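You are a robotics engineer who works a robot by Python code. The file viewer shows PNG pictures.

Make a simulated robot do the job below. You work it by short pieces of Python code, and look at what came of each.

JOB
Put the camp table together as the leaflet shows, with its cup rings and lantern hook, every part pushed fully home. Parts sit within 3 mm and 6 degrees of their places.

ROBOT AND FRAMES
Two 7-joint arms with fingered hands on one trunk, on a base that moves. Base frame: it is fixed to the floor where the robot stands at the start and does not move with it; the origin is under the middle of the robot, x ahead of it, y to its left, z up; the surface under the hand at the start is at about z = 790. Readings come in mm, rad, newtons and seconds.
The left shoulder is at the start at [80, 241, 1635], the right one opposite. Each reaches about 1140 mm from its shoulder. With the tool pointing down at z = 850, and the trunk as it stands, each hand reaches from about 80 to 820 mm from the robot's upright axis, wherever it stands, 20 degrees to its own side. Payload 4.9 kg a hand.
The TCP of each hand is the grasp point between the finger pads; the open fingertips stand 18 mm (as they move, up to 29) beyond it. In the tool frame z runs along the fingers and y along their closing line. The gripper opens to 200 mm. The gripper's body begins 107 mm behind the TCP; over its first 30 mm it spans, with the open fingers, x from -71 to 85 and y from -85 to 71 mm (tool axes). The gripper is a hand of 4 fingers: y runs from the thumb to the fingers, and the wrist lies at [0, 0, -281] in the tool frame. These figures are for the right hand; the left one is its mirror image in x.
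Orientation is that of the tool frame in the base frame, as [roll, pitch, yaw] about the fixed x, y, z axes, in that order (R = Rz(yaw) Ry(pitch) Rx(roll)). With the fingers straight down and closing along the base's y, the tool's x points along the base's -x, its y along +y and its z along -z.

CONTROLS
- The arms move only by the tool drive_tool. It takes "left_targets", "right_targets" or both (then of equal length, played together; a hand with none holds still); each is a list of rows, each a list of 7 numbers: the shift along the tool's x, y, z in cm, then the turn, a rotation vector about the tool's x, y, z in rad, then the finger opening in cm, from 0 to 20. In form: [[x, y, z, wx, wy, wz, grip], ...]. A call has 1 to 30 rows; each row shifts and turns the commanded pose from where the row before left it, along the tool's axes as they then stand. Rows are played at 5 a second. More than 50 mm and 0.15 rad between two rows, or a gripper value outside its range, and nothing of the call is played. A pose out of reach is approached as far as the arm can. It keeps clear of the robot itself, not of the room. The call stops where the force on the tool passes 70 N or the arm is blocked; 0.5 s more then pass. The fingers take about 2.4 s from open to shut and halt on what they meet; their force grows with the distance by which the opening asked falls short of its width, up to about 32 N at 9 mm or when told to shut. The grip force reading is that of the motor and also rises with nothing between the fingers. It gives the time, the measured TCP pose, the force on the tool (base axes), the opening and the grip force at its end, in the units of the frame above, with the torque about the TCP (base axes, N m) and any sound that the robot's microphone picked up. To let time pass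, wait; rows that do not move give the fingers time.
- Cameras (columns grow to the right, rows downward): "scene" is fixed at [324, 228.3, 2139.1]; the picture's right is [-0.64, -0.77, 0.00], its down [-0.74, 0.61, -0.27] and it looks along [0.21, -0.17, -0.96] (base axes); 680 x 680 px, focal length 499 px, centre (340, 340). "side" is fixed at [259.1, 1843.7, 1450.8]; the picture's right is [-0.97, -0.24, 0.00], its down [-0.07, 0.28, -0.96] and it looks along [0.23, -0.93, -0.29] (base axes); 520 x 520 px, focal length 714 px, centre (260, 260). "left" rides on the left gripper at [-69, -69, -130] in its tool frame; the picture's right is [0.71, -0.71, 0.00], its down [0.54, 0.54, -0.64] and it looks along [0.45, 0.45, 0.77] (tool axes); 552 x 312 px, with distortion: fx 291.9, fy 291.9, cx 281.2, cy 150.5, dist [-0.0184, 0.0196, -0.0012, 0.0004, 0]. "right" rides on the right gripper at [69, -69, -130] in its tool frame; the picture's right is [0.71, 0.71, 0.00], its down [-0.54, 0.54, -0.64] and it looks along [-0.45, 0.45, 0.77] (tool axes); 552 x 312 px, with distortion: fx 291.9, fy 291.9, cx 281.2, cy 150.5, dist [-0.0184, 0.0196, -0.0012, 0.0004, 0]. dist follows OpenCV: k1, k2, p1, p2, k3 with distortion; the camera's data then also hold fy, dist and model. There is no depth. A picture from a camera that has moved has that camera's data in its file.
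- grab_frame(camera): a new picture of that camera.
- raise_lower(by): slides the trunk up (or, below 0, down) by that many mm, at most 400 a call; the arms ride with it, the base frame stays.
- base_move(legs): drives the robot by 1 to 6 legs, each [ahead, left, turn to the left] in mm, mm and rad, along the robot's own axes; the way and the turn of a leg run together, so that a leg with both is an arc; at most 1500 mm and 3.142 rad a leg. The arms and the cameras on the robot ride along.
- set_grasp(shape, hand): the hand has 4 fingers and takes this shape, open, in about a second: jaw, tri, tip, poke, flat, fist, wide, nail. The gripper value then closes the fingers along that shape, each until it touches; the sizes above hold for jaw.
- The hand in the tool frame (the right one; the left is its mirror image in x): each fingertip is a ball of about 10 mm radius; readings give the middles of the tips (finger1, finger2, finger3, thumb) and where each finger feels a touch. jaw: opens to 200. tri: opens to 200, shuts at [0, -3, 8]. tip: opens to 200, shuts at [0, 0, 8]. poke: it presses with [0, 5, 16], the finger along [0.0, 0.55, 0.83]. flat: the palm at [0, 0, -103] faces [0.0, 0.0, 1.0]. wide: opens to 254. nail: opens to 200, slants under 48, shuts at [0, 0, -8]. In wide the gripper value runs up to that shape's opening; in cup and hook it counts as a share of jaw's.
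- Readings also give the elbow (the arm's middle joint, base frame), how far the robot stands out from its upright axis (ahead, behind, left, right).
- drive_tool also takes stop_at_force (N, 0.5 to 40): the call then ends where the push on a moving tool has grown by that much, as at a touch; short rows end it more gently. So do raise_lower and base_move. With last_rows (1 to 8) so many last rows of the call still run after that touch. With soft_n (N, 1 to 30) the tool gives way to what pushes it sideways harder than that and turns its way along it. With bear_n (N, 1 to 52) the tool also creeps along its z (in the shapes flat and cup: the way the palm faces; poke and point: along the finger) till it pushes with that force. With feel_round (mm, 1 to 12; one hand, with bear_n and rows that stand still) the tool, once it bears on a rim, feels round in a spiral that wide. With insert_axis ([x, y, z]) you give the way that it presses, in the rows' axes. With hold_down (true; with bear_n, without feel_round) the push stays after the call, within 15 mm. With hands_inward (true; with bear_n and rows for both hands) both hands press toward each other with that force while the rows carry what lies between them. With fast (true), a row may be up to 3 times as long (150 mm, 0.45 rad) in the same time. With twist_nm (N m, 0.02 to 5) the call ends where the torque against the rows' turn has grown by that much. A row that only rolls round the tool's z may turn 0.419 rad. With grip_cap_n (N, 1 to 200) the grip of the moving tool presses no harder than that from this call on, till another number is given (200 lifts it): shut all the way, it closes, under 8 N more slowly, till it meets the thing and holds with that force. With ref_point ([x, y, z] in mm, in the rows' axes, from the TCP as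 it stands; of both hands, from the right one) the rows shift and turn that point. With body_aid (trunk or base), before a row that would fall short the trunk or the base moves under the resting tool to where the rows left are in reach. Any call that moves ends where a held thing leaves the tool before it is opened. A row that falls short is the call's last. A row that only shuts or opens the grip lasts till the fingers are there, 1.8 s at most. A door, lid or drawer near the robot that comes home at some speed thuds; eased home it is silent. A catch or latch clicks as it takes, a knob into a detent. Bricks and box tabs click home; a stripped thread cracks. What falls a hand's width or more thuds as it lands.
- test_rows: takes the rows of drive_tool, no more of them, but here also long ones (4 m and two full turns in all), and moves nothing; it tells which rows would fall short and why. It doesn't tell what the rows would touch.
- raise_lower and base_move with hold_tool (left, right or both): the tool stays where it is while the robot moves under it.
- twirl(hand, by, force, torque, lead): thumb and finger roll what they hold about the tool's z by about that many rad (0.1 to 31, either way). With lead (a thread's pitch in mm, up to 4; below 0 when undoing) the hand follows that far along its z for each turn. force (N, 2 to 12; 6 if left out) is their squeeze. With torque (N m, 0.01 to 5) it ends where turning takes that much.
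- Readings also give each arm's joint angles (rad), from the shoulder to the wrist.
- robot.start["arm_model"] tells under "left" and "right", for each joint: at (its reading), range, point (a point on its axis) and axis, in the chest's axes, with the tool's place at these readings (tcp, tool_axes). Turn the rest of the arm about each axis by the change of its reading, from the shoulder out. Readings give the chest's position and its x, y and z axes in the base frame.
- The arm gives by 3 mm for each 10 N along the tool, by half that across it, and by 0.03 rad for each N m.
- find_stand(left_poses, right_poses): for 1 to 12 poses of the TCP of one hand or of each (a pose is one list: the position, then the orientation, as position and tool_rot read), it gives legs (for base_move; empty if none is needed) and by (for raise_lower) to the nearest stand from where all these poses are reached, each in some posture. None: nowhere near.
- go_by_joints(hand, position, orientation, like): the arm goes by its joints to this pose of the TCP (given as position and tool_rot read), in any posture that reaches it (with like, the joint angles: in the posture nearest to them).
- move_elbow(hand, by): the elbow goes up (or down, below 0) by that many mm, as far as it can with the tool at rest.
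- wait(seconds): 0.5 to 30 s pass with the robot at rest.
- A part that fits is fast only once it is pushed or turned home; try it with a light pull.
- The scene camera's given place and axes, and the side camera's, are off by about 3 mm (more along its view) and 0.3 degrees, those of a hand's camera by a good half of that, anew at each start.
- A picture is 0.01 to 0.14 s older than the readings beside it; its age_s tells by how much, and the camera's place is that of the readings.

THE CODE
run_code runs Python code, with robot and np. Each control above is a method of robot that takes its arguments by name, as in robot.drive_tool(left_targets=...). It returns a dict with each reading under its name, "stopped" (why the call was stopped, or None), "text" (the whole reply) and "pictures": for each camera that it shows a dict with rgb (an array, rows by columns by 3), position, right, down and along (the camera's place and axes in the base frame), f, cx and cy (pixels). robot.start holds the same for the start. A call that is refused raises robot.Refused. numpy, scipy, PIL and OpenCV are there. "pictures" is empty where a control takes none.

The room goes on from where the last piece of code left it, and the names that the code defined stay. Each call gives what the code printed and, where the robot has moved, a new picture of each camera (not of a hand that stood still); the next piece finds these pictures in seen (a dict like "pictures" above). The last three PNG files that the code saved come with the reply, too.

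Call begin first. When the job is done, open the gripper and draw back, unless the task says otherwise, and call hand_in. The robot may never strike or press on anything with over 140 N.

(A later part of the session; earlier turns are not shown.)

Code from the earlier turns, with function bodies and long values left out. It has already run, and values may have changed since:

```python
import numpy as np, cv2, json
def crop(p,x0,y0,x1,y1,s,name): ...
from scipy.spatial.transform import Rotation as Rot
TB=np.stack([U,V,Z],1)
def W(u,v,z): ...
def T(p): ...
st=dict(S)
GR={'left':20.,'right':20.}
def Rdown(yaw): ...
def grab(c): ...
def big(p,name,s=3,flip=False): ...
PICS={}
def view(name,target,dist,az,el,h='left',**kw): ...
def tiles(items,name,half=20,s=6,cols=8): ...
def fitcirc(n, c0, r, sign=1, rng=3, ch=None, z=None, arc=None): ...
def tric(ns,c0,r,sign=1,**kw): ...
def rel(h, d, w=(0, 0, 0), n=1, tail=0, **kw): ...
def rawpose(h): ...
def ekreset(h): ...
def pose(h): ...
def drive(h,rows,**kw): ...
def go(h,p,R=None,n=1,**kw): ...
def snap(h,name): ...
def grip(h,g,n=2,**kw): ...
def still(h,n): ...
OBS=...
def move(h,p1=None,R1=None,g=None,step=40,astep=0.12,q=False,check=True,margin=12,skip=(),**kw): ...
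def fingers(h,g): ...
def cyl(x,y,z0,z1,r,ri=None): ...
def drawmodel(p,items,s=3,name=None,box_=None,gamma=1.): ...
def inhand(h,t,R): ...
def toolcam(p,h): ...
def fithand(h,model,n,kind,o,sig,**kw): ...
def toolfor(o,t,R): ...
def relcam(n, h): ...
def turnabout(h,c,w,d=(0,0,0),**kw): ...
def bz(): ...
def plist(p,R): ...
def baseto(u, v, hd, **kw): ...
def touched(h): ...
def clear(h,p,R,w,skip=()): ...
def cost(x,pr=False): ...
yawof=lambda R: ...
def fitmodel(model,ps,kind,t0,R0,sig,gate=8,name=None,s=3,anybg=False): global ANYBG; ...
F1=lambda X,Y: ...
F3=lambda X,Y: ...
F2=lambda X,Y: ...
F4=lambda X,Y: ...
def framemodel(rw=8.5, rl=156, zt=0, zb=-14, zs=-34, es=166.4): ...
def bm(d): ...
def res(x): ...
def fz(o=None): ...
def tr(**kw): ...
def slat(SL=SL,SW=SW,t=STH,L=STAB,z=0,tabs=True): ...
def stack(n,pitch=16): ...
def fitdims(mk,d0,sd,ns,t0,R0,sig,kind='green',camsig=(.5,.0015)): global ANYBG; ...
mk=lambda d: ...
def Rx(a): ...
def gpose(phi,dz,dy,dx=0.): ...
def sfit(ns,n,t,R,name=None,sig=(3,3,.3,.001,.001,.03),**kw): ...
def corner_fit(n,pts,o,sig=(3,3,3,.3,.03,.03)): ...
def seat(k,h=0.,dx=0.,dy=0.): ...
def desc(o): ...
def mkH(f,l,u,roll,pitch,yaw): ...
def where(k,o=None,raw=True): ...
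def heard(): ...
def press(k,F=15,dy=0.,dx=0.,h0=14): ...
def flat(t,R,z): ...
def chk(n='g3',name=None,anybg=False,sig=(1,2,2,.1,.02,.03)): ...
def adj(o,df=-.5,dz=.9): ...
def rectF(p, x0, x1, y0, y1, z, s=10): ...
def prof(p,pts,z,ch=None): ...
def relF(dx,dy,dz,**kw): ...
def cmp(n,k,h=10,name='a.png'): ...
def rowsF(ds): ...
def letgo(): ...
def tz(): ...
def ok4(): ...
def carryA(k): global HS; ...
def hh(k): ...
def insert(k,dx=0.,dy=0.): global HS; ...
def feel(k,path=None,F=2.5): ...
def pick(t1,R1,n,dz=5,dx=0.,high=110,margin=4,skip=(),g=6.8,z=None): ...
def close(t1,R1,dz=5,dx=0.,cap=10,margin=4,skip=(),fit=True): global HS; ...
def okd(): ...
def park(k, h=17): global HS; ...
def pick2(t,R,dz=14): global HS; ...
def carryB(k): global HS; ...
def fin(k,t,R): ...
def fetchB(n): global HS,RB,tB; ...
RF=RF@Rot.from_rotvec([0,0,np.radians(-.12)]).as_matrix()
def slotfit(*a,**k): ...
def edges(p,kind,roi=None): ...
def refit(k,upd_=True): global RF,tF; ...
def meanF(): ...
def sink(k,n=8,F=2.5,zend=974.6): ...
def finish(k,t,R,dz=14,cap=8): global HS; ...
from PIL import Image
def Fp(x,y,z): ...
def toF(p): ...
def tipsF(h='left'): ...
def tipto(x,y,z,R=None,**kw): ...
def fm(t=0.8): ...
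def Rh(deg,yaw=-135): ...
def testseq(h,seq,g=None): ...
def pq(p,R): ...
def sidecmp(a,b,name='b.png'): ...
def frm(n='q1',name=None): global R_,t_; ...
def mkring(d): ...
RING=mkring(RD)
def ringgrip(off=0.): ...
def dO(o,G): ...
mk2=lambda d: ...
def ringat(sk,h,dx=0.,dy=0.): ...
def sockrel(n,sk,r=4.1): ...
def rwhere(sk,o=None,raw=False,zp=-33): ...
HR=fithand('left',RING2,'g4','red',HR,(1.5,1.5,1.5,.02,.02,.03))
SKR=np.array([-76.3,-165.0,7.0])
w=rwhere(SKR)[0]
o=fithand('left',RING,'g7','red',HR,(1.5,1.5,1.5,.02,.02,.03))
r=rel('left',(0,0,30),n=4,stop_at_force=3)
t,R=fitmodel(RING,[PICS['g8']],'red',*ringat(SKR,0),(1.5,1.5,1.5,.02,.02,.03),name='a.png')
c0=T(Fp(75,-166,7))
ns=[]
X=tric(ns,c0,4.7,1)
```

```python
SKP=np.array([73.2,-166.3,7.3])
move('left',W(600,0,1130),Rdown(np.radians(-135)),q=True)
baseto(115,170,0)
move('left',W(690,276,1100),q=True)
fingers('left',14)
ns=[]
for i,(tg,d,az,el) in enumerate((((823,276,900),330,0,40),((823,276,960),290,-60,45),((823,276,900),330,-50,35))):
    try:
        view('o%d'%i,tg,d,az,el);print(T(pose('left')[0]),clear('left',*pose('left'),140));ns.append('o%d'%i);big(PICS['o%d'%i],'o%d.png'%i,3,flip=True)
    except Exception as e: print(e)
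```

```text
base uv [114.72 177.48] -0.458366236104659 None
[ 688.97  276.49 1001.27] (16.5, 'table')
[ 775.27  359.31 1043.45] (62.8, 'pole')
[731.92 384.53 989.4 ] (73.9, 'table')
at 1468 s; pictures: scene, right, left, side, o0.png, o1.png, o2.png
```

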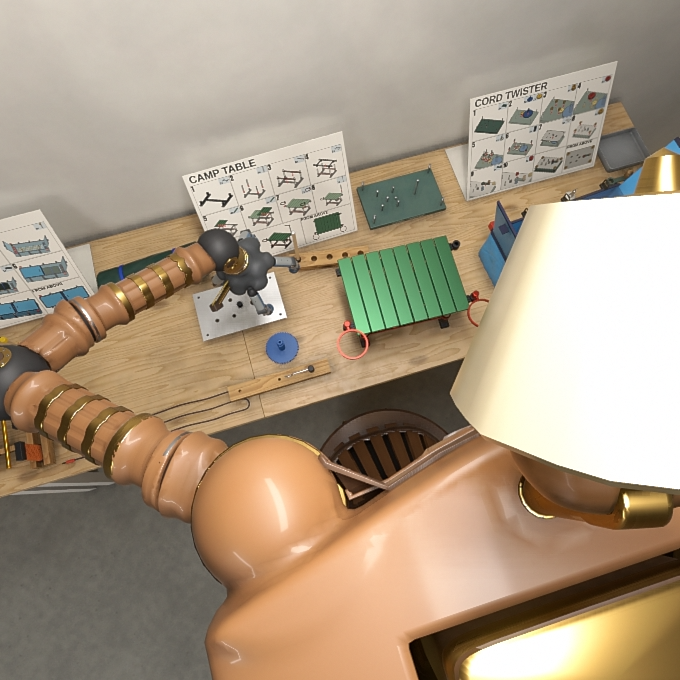

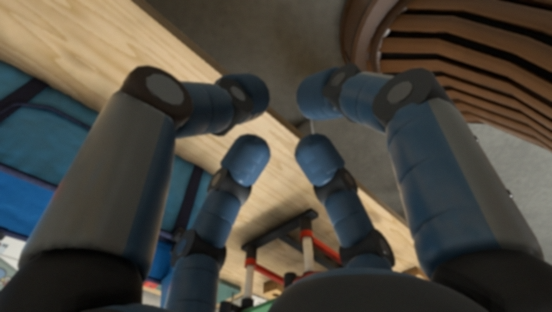

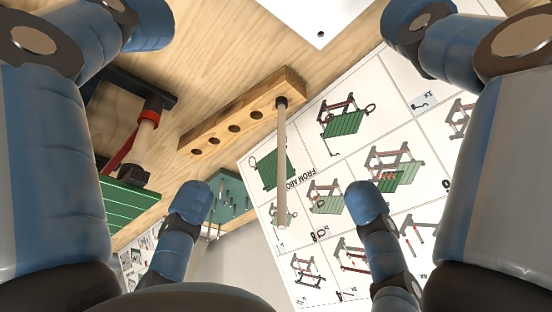

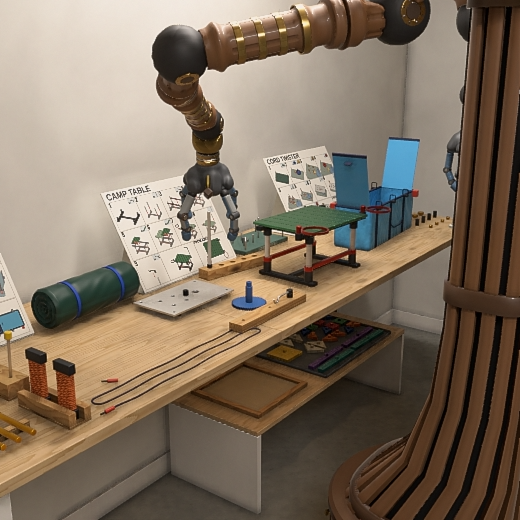

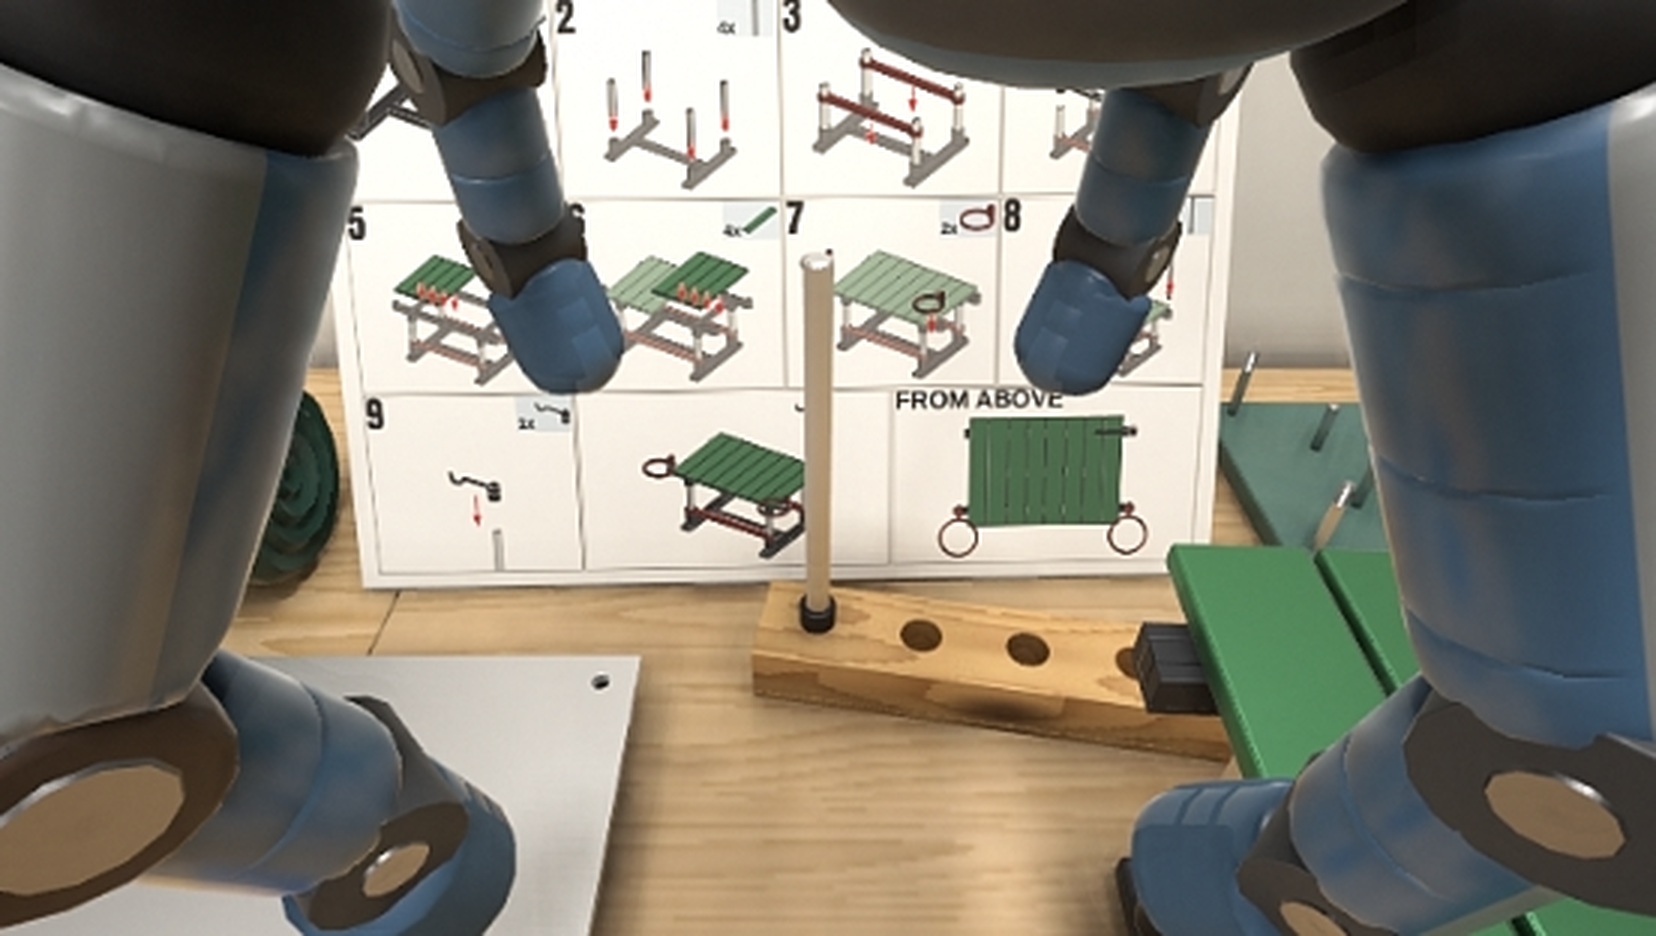

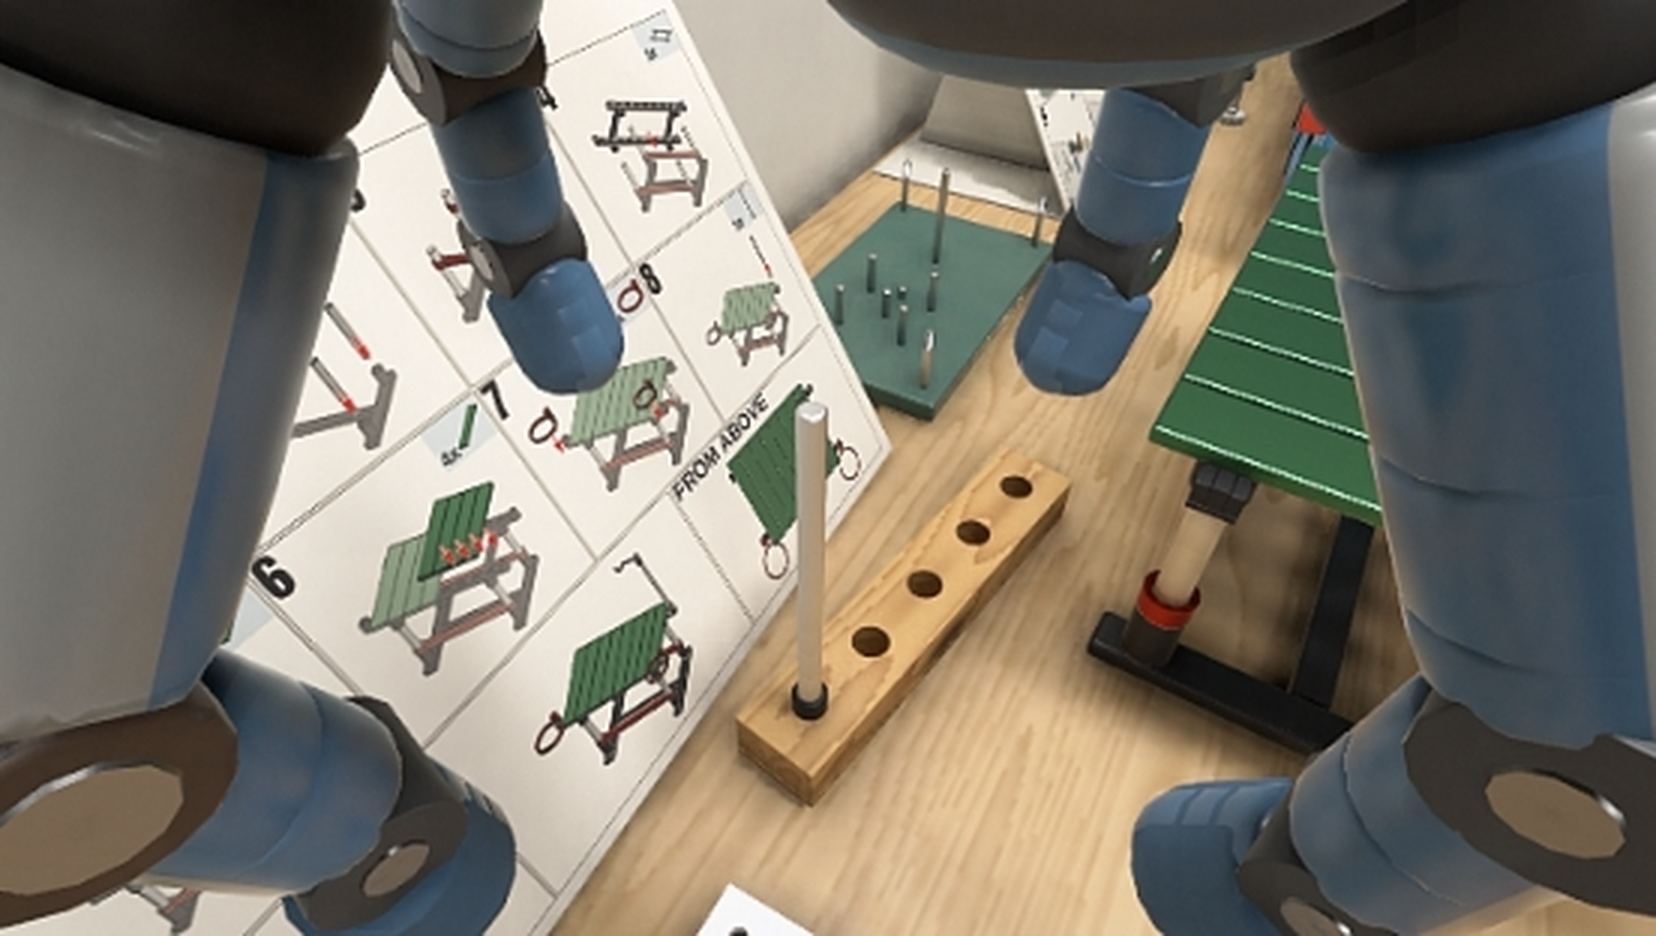

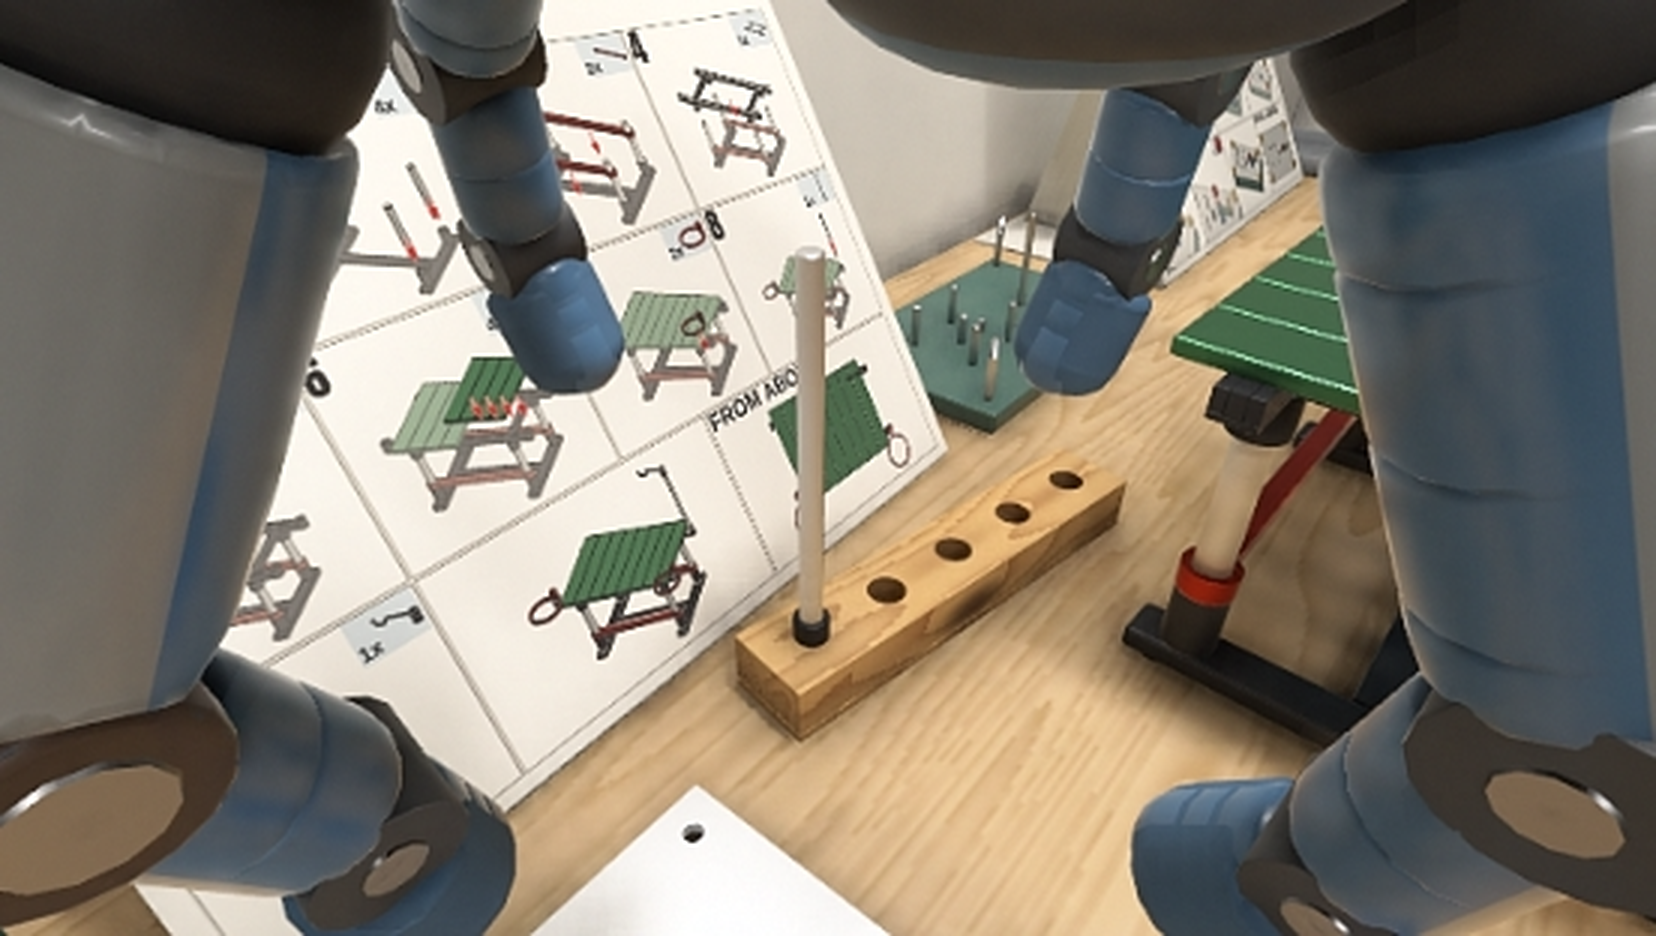

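```python
def fl(x,y): return (1655-x,935-y)
print('top',tr(o0=fl(817,262),o1=fl(812,411),o2=fl(810,254)))
print('collar',tr(o0=fl(818,614),o1=fl(810,702),o2=fl(812,629)))
mkc=lambda d:[cyl(0,0,0,d[1],d[0])]
t,R,d=fitdims(mkc,(7,9),(1,2),['o0','o1','o2'],W(823.3,276,820),TB,(2,2,1,.005,.005,.001),kind='dark');print(T(t))
ims=[]
for n,c in (('o0',(817,262)),('o1',(812,411)),('o2',(810,254)),('o0',(818,614)),('o1',(810,702)),('o2',(812,629))):
    x,y=int((1655-c[0])/3),int((935-c[1])/3);ims.append(cv2.resize(PICS[n]['rgb'][y-14:y+14,x-14:x+14][::-1,::-1].astype(np.uint8),None,fx=16,fy=16,interpolation=cv2.INTER_CUBIC))
Image.fromarray(np.vstack([np.hstack(ims[:3]),np.hstack(ims[3:])])).save('a.png')
```

```text
top (array([824.1 , 275.8 , 988.72]), array([0.6, 1. , 0.6]))
collar (array([824.19, 275.34, 823.63]), array([0.4, 0.3, 0.5]))
n 76 rms 0.10644197692082984 dims [7.79 9.67] [0.21 1.44]
[824.45 275.44 820.25]
at 1468 s; pictures: a.png
```

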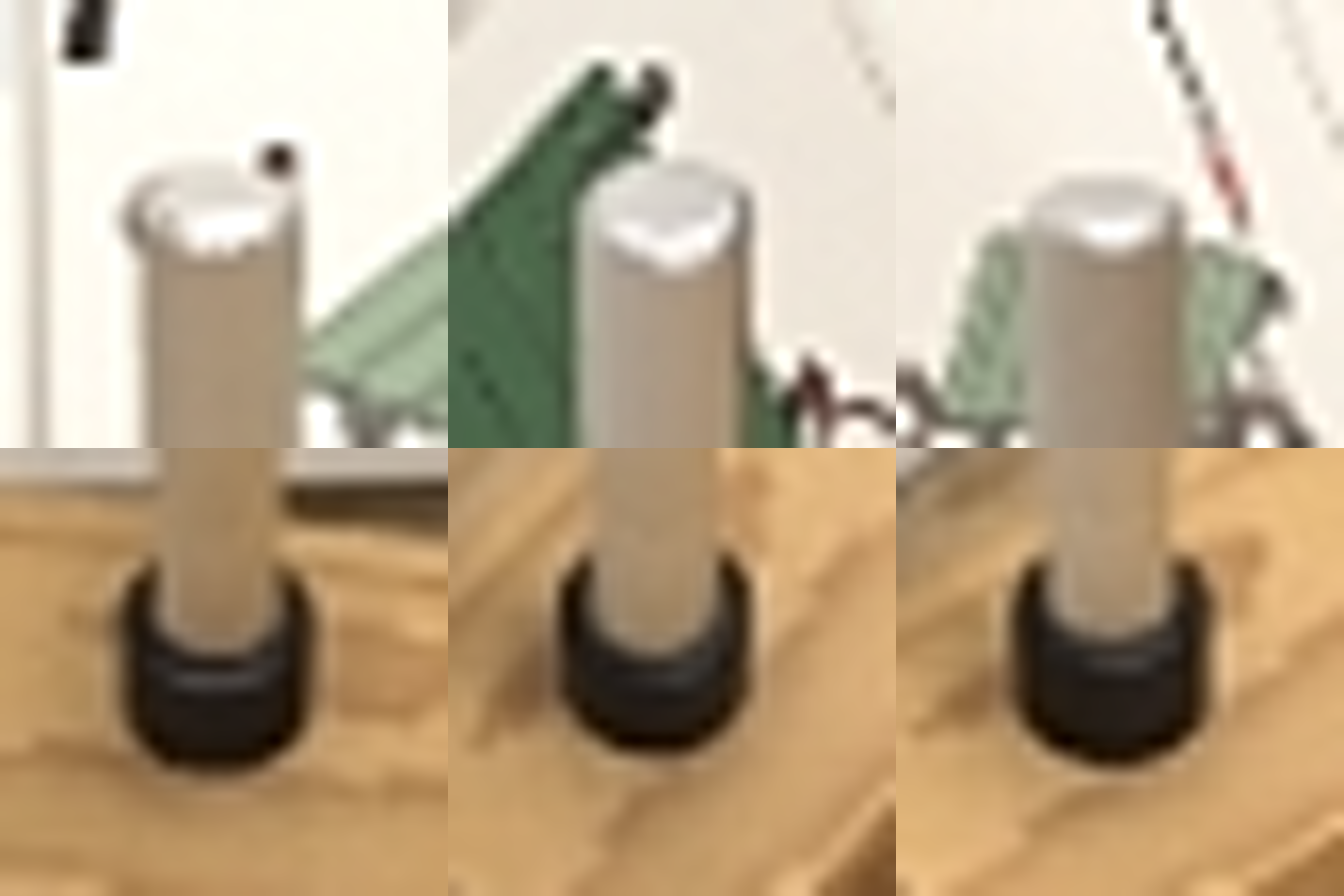

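```python
RP=Rdown(np.radians(-135))
move('left',W(760,330,1070),q=True)
fingers('left',3.6)
move('left',W(824.2,275.7,1060),RP,q=True)
go('left',W(824.2,275.7,1020),RP,skip=('pole',))
snap('left','g0')
POLE=[cyl(0,0,0,9,7.5),cyl(0,0,9,168.6,4.75)]
drawmodel(relcam('g0','left'),[(POLE,W(824.3,275.6,820.1),TB)],8,'a.png',(220,10,340,150))
```

```text
left t 1474.2 uvz [ 825.03  275.89 1020.8 ] est [ 824.42  275.75 1020.2 ] zax [0.001, -0.0, -1.0] yaw -135.0 F [-1.05 -0.33  0.3 ] M [ 0.02 -0.    0.03] w 36.0 gf 0.1
at 1474 s; pictures: scene, left, side, a.png
```

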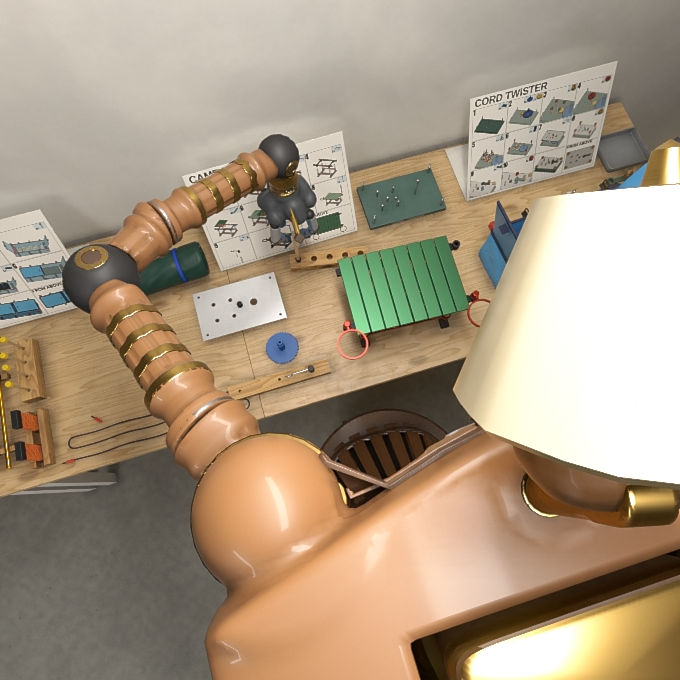

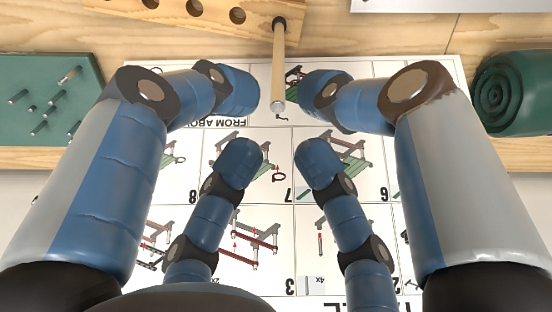

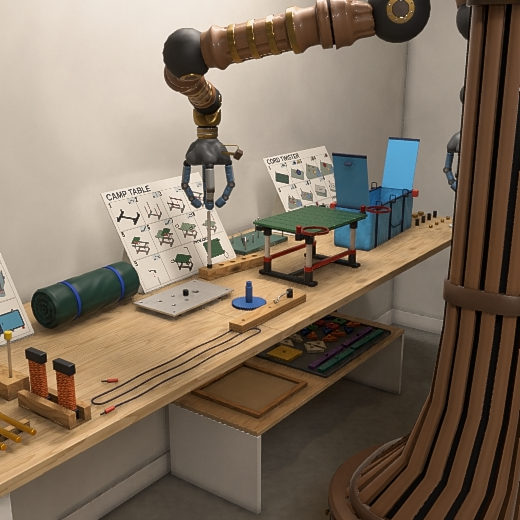

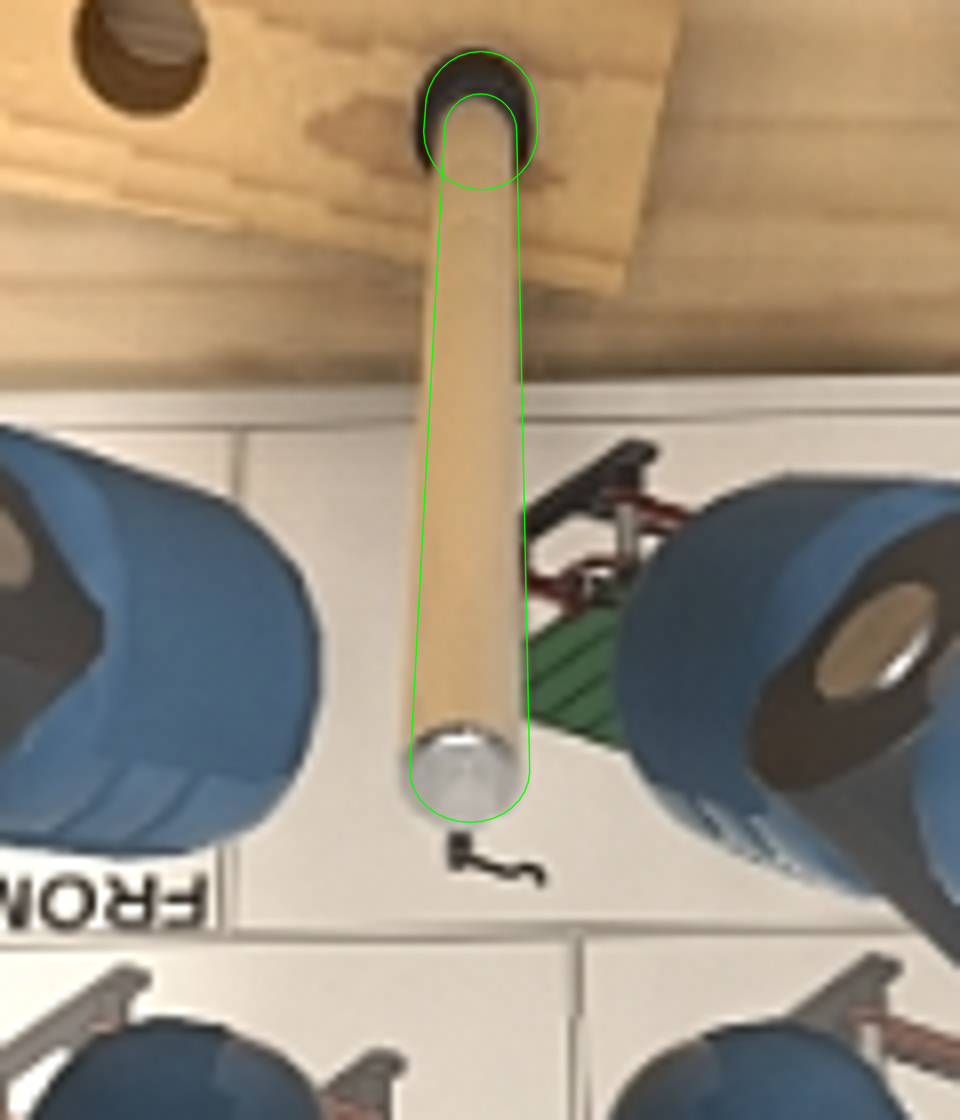

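```python
r=go('left',W(824.5,275.0,977),RP,skip=('pole',),step=4,stop_at_force=2.5,n=0);assert not r['stopped']
fingers('left',1.8)
grip('left',0,3,grip_cap_n=12)
print(fm(),touched('left'))
snap('left','g1')
drawmodel(relcam('g1','left'),[(POLE,W(824.5,275.0,820.1),TB)],8,'a.png',(220,20,340,180))
```

```text
left t 1476.8 uvz [824.79 275.68 976.4 ] est [824.59 275.15 976.89] zax [0.001, 0.0, -1.0] yaw -135.0 F [ 0.45 -0.57  0.4 ] M [-0.02 -0.03  0.02] w 36.0 gf 0.1  
left t 1481.0 uvz [823.88 274.22 977.3 ] est [824.24 274.8  976.9 ] zax [0.003, 0.0, -1.0] yaw -134.8 F [ 0.08 -0.18  0.4 ] M [0.03 0.   0.01] w 4.5 gf 12.3  
     > left_mean force: [-0.05, -0.15, 0.07]
     > left_touch: [[-5.2, -0.4, 7.6], [0.1, 6.3, 8.4], [5.1, 0.5, 7.6], [0.1, -4.5, 7.9]]
     tips [[-11.6, 0.8, 7.5], [-0.3, 13.1, 8.2], [12.5, 0.5, 7.5], [0.1, -10.9, 8.1]]
[-0.16  0.12 -0.47] ['left_touch: [[-4.5, -0.2, 8.1], [-0.7, 6.2, 8.1], [4.4, -0.1, 8.0], [0.6, -3.9, 8.0]]']
at 1482 s; pictures: scene, left, side, a.png
```

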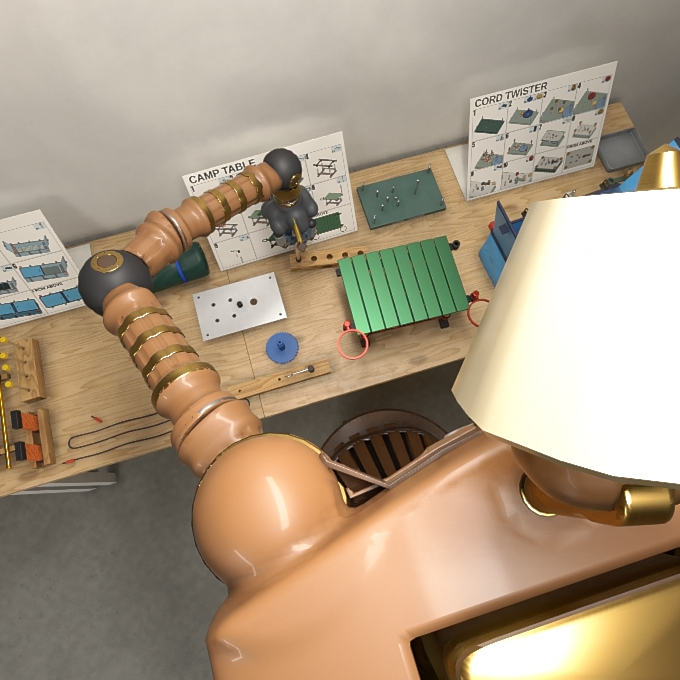

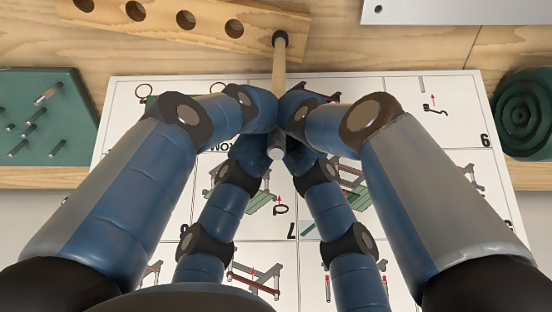

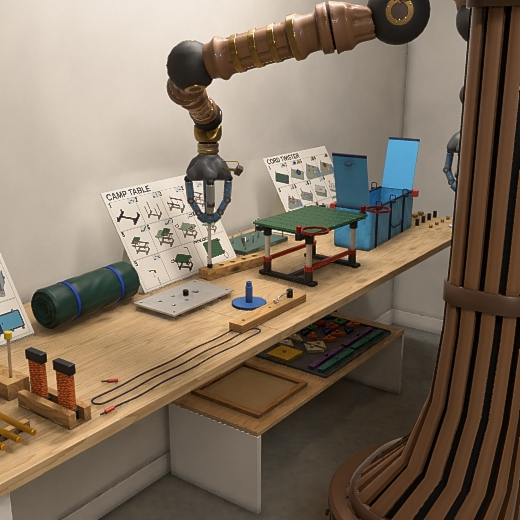

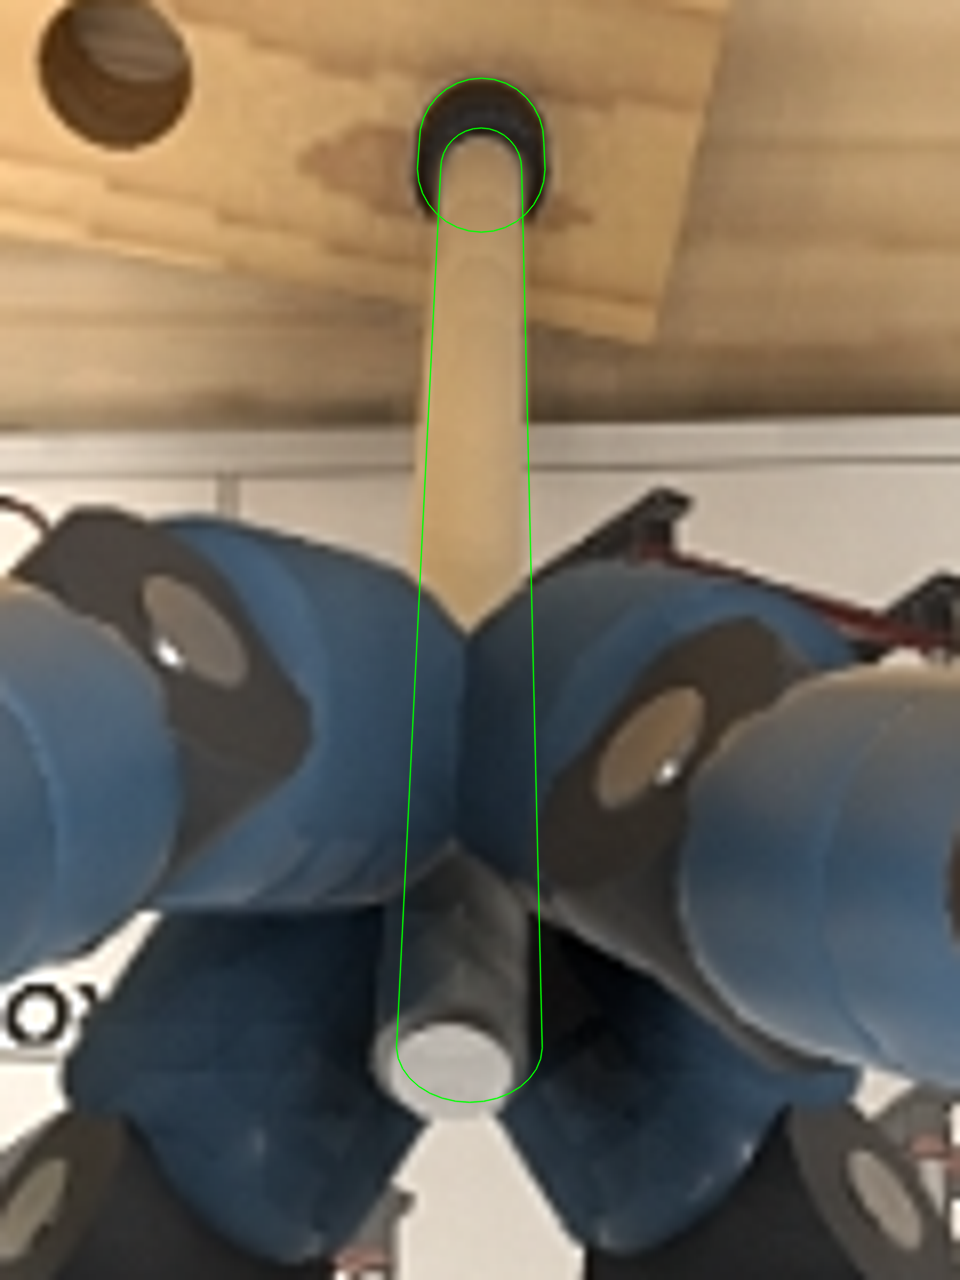

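```python
HP0=inhand('left',W(824.5,275.0,820.1),TB)
for i in range(4):
    r=rel('left',(0,0,7),n=5,stop_at_force=3);print(i,T(rawpose('left')[0]),T(st['left_ft_force']),r['stopped'],heard());assert not r['stopped']
rel('left',(0,0,25),n=3)
snap('left','g2')
drawmodel(toolcam(PICS['g2'],'left'),[(POLE,*HP0)],8,'a.png',(220,10,340,180))
crop(grab('side'),170,190,250,290,10,'b.png')
```

```text
0 [823.81 275.17 983.6 ] [-0.96  1.01 -1.2 ] None []
1 [824.46 274.14 990.5 ] [-0.58  1.38 -0.6 ] None []
2 [823.32 272.46 998.3 ] [ 0.62 -0.18 -0.5 ] None []
3 [ 824.28  272.76 1004.8 ] [-0.01  0.54  0.5 ] None []
at 1488 s; pictures: scene, left, side, a.png, b.png
```

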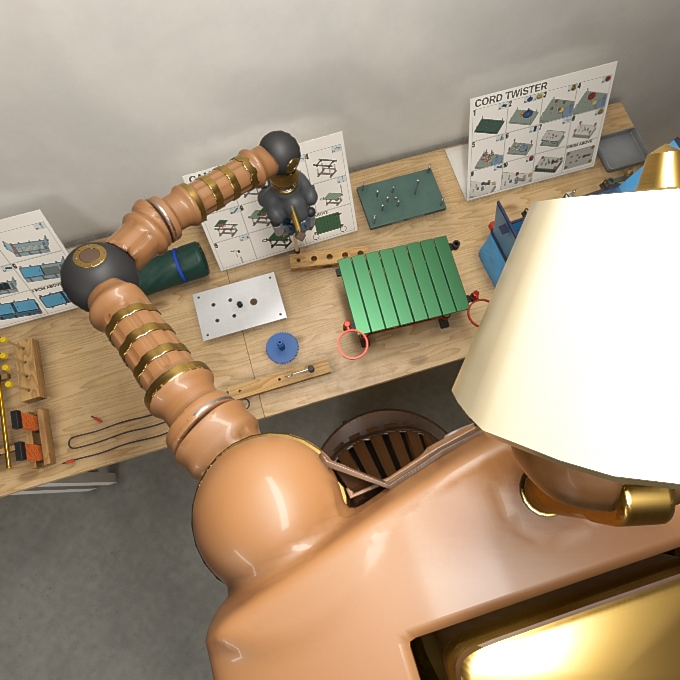

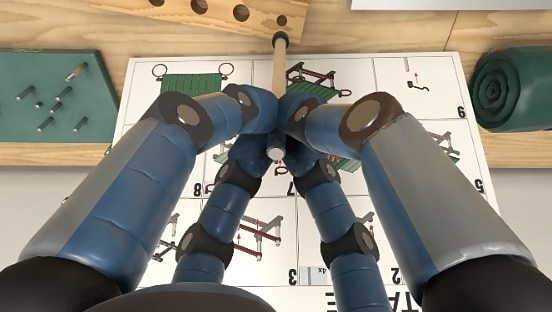

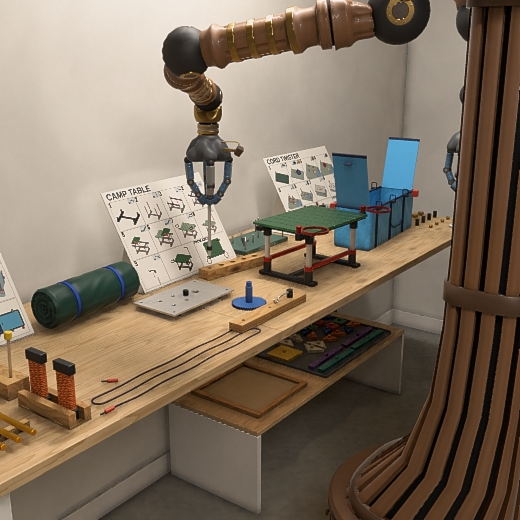

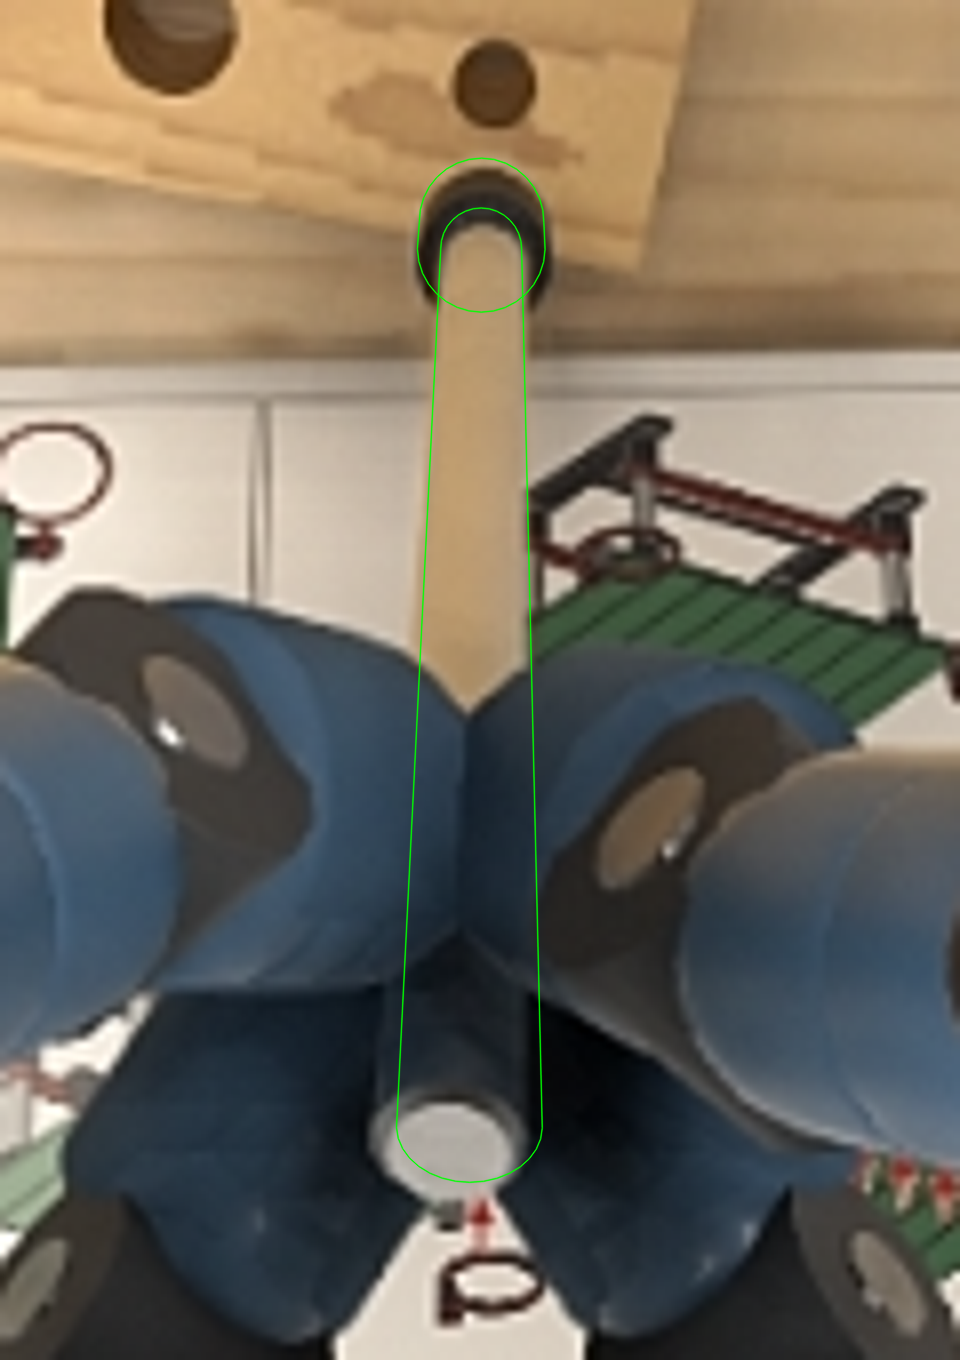

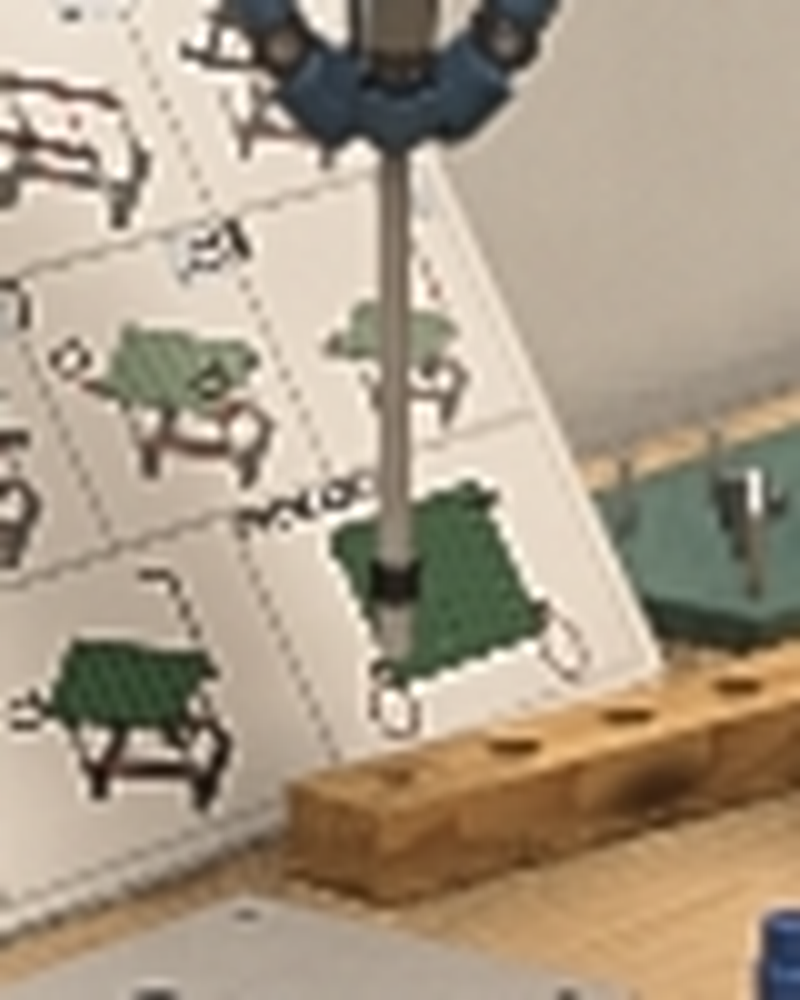

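```python
del OBS['pole']
COL=[cyl(0,0,0,9.5,7.8)]
def polein(n,name=None):
    t,R=fitmodel(COL,[toolcam(PICS[n],'left')],'dark',HP[0],HP[1],(3,3,.01,.0005,.0005,.0005),name=name)
    g=np.array([0,1.0,8.]);ax=(g-t)/np.linalg.norm(g-t)
    a=np.cross(HP0[1][:,2],ax);return t,Rot.from_rotvec(a).as_matrix()@HP0[1]
HP=HP0
print(HP0[0],polein('g1')[0]);HP=polein('g2');print(HP[0])
move('left',W(780,275,1215),q=True)
baseto(115,-110,0)
def poleat(h,dx=0.,dy=0.): return Fp(SKP[0]+dx,SKP[1]+dy,SKP[2]+h),RF
p,R=toolfor(HP,*poleat(45,0,0));print(T(p),clear('left',p,R,30),clear('left',*toolfor(HP,*poleat(0)),30))
move('left',p+[0,0,45],R,q=True)
go('left',p,R)
snap('left','g3');HP=polein('g3');print(HP[0]);crop(PICS['g3'],230,0,330,90,10,'a.png')
```

```text
fit n 37 rms 0.12 d [ 0.37 -0.    0.  ] deg [0. 0. 0.] sd [0.32 0.23 0.01 0.03 0.03 0.03]
[ -0.06  -0.29 156.8 ] [  0.2   -0.03 156.8 ]
fit n 30 rms 0.26 d [2.27 0.34 0.  ] deg [ 0. -0.  0.] sd [0.44 0.26 0.01 0.03 0.03 0.03]
[  1.78   1.08 156.81]
base uv [ 114.72 -114.18] -0.11459155902616475 None
[ 685.54 -124.23 1156.92] (46.2, 'lidL') (20.2, 'lidL')
left t 1495.1 uvz [ 684.74 -124.3  1156.8 ] est [ 685.33 -124.26 1156.9 ] zax [-0.009, -0.008, -1.0] yaw -137.6 F [-0.18 -0.08  0.4 ] M [-0.01  0.02  0.  ] w 4.9 gf 12.2  
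     > left_touch: [[-6.0, 0.2, 6.0], [-0.5, 6.2, 8.1], [4.6, 0.9, 8.1], [0.4, -4.7, 8.6]]
fit n 27 rms 0.44 d [-1.67 -2.27 -0.  ] deg [ 0. -0. -0.] sd [0.61 0.28 0.01 0.03 0.03 0.03]
[ -1.01   1.49 156.84]
at 1495 s; pictures: scene, right, left, side, a.png
```

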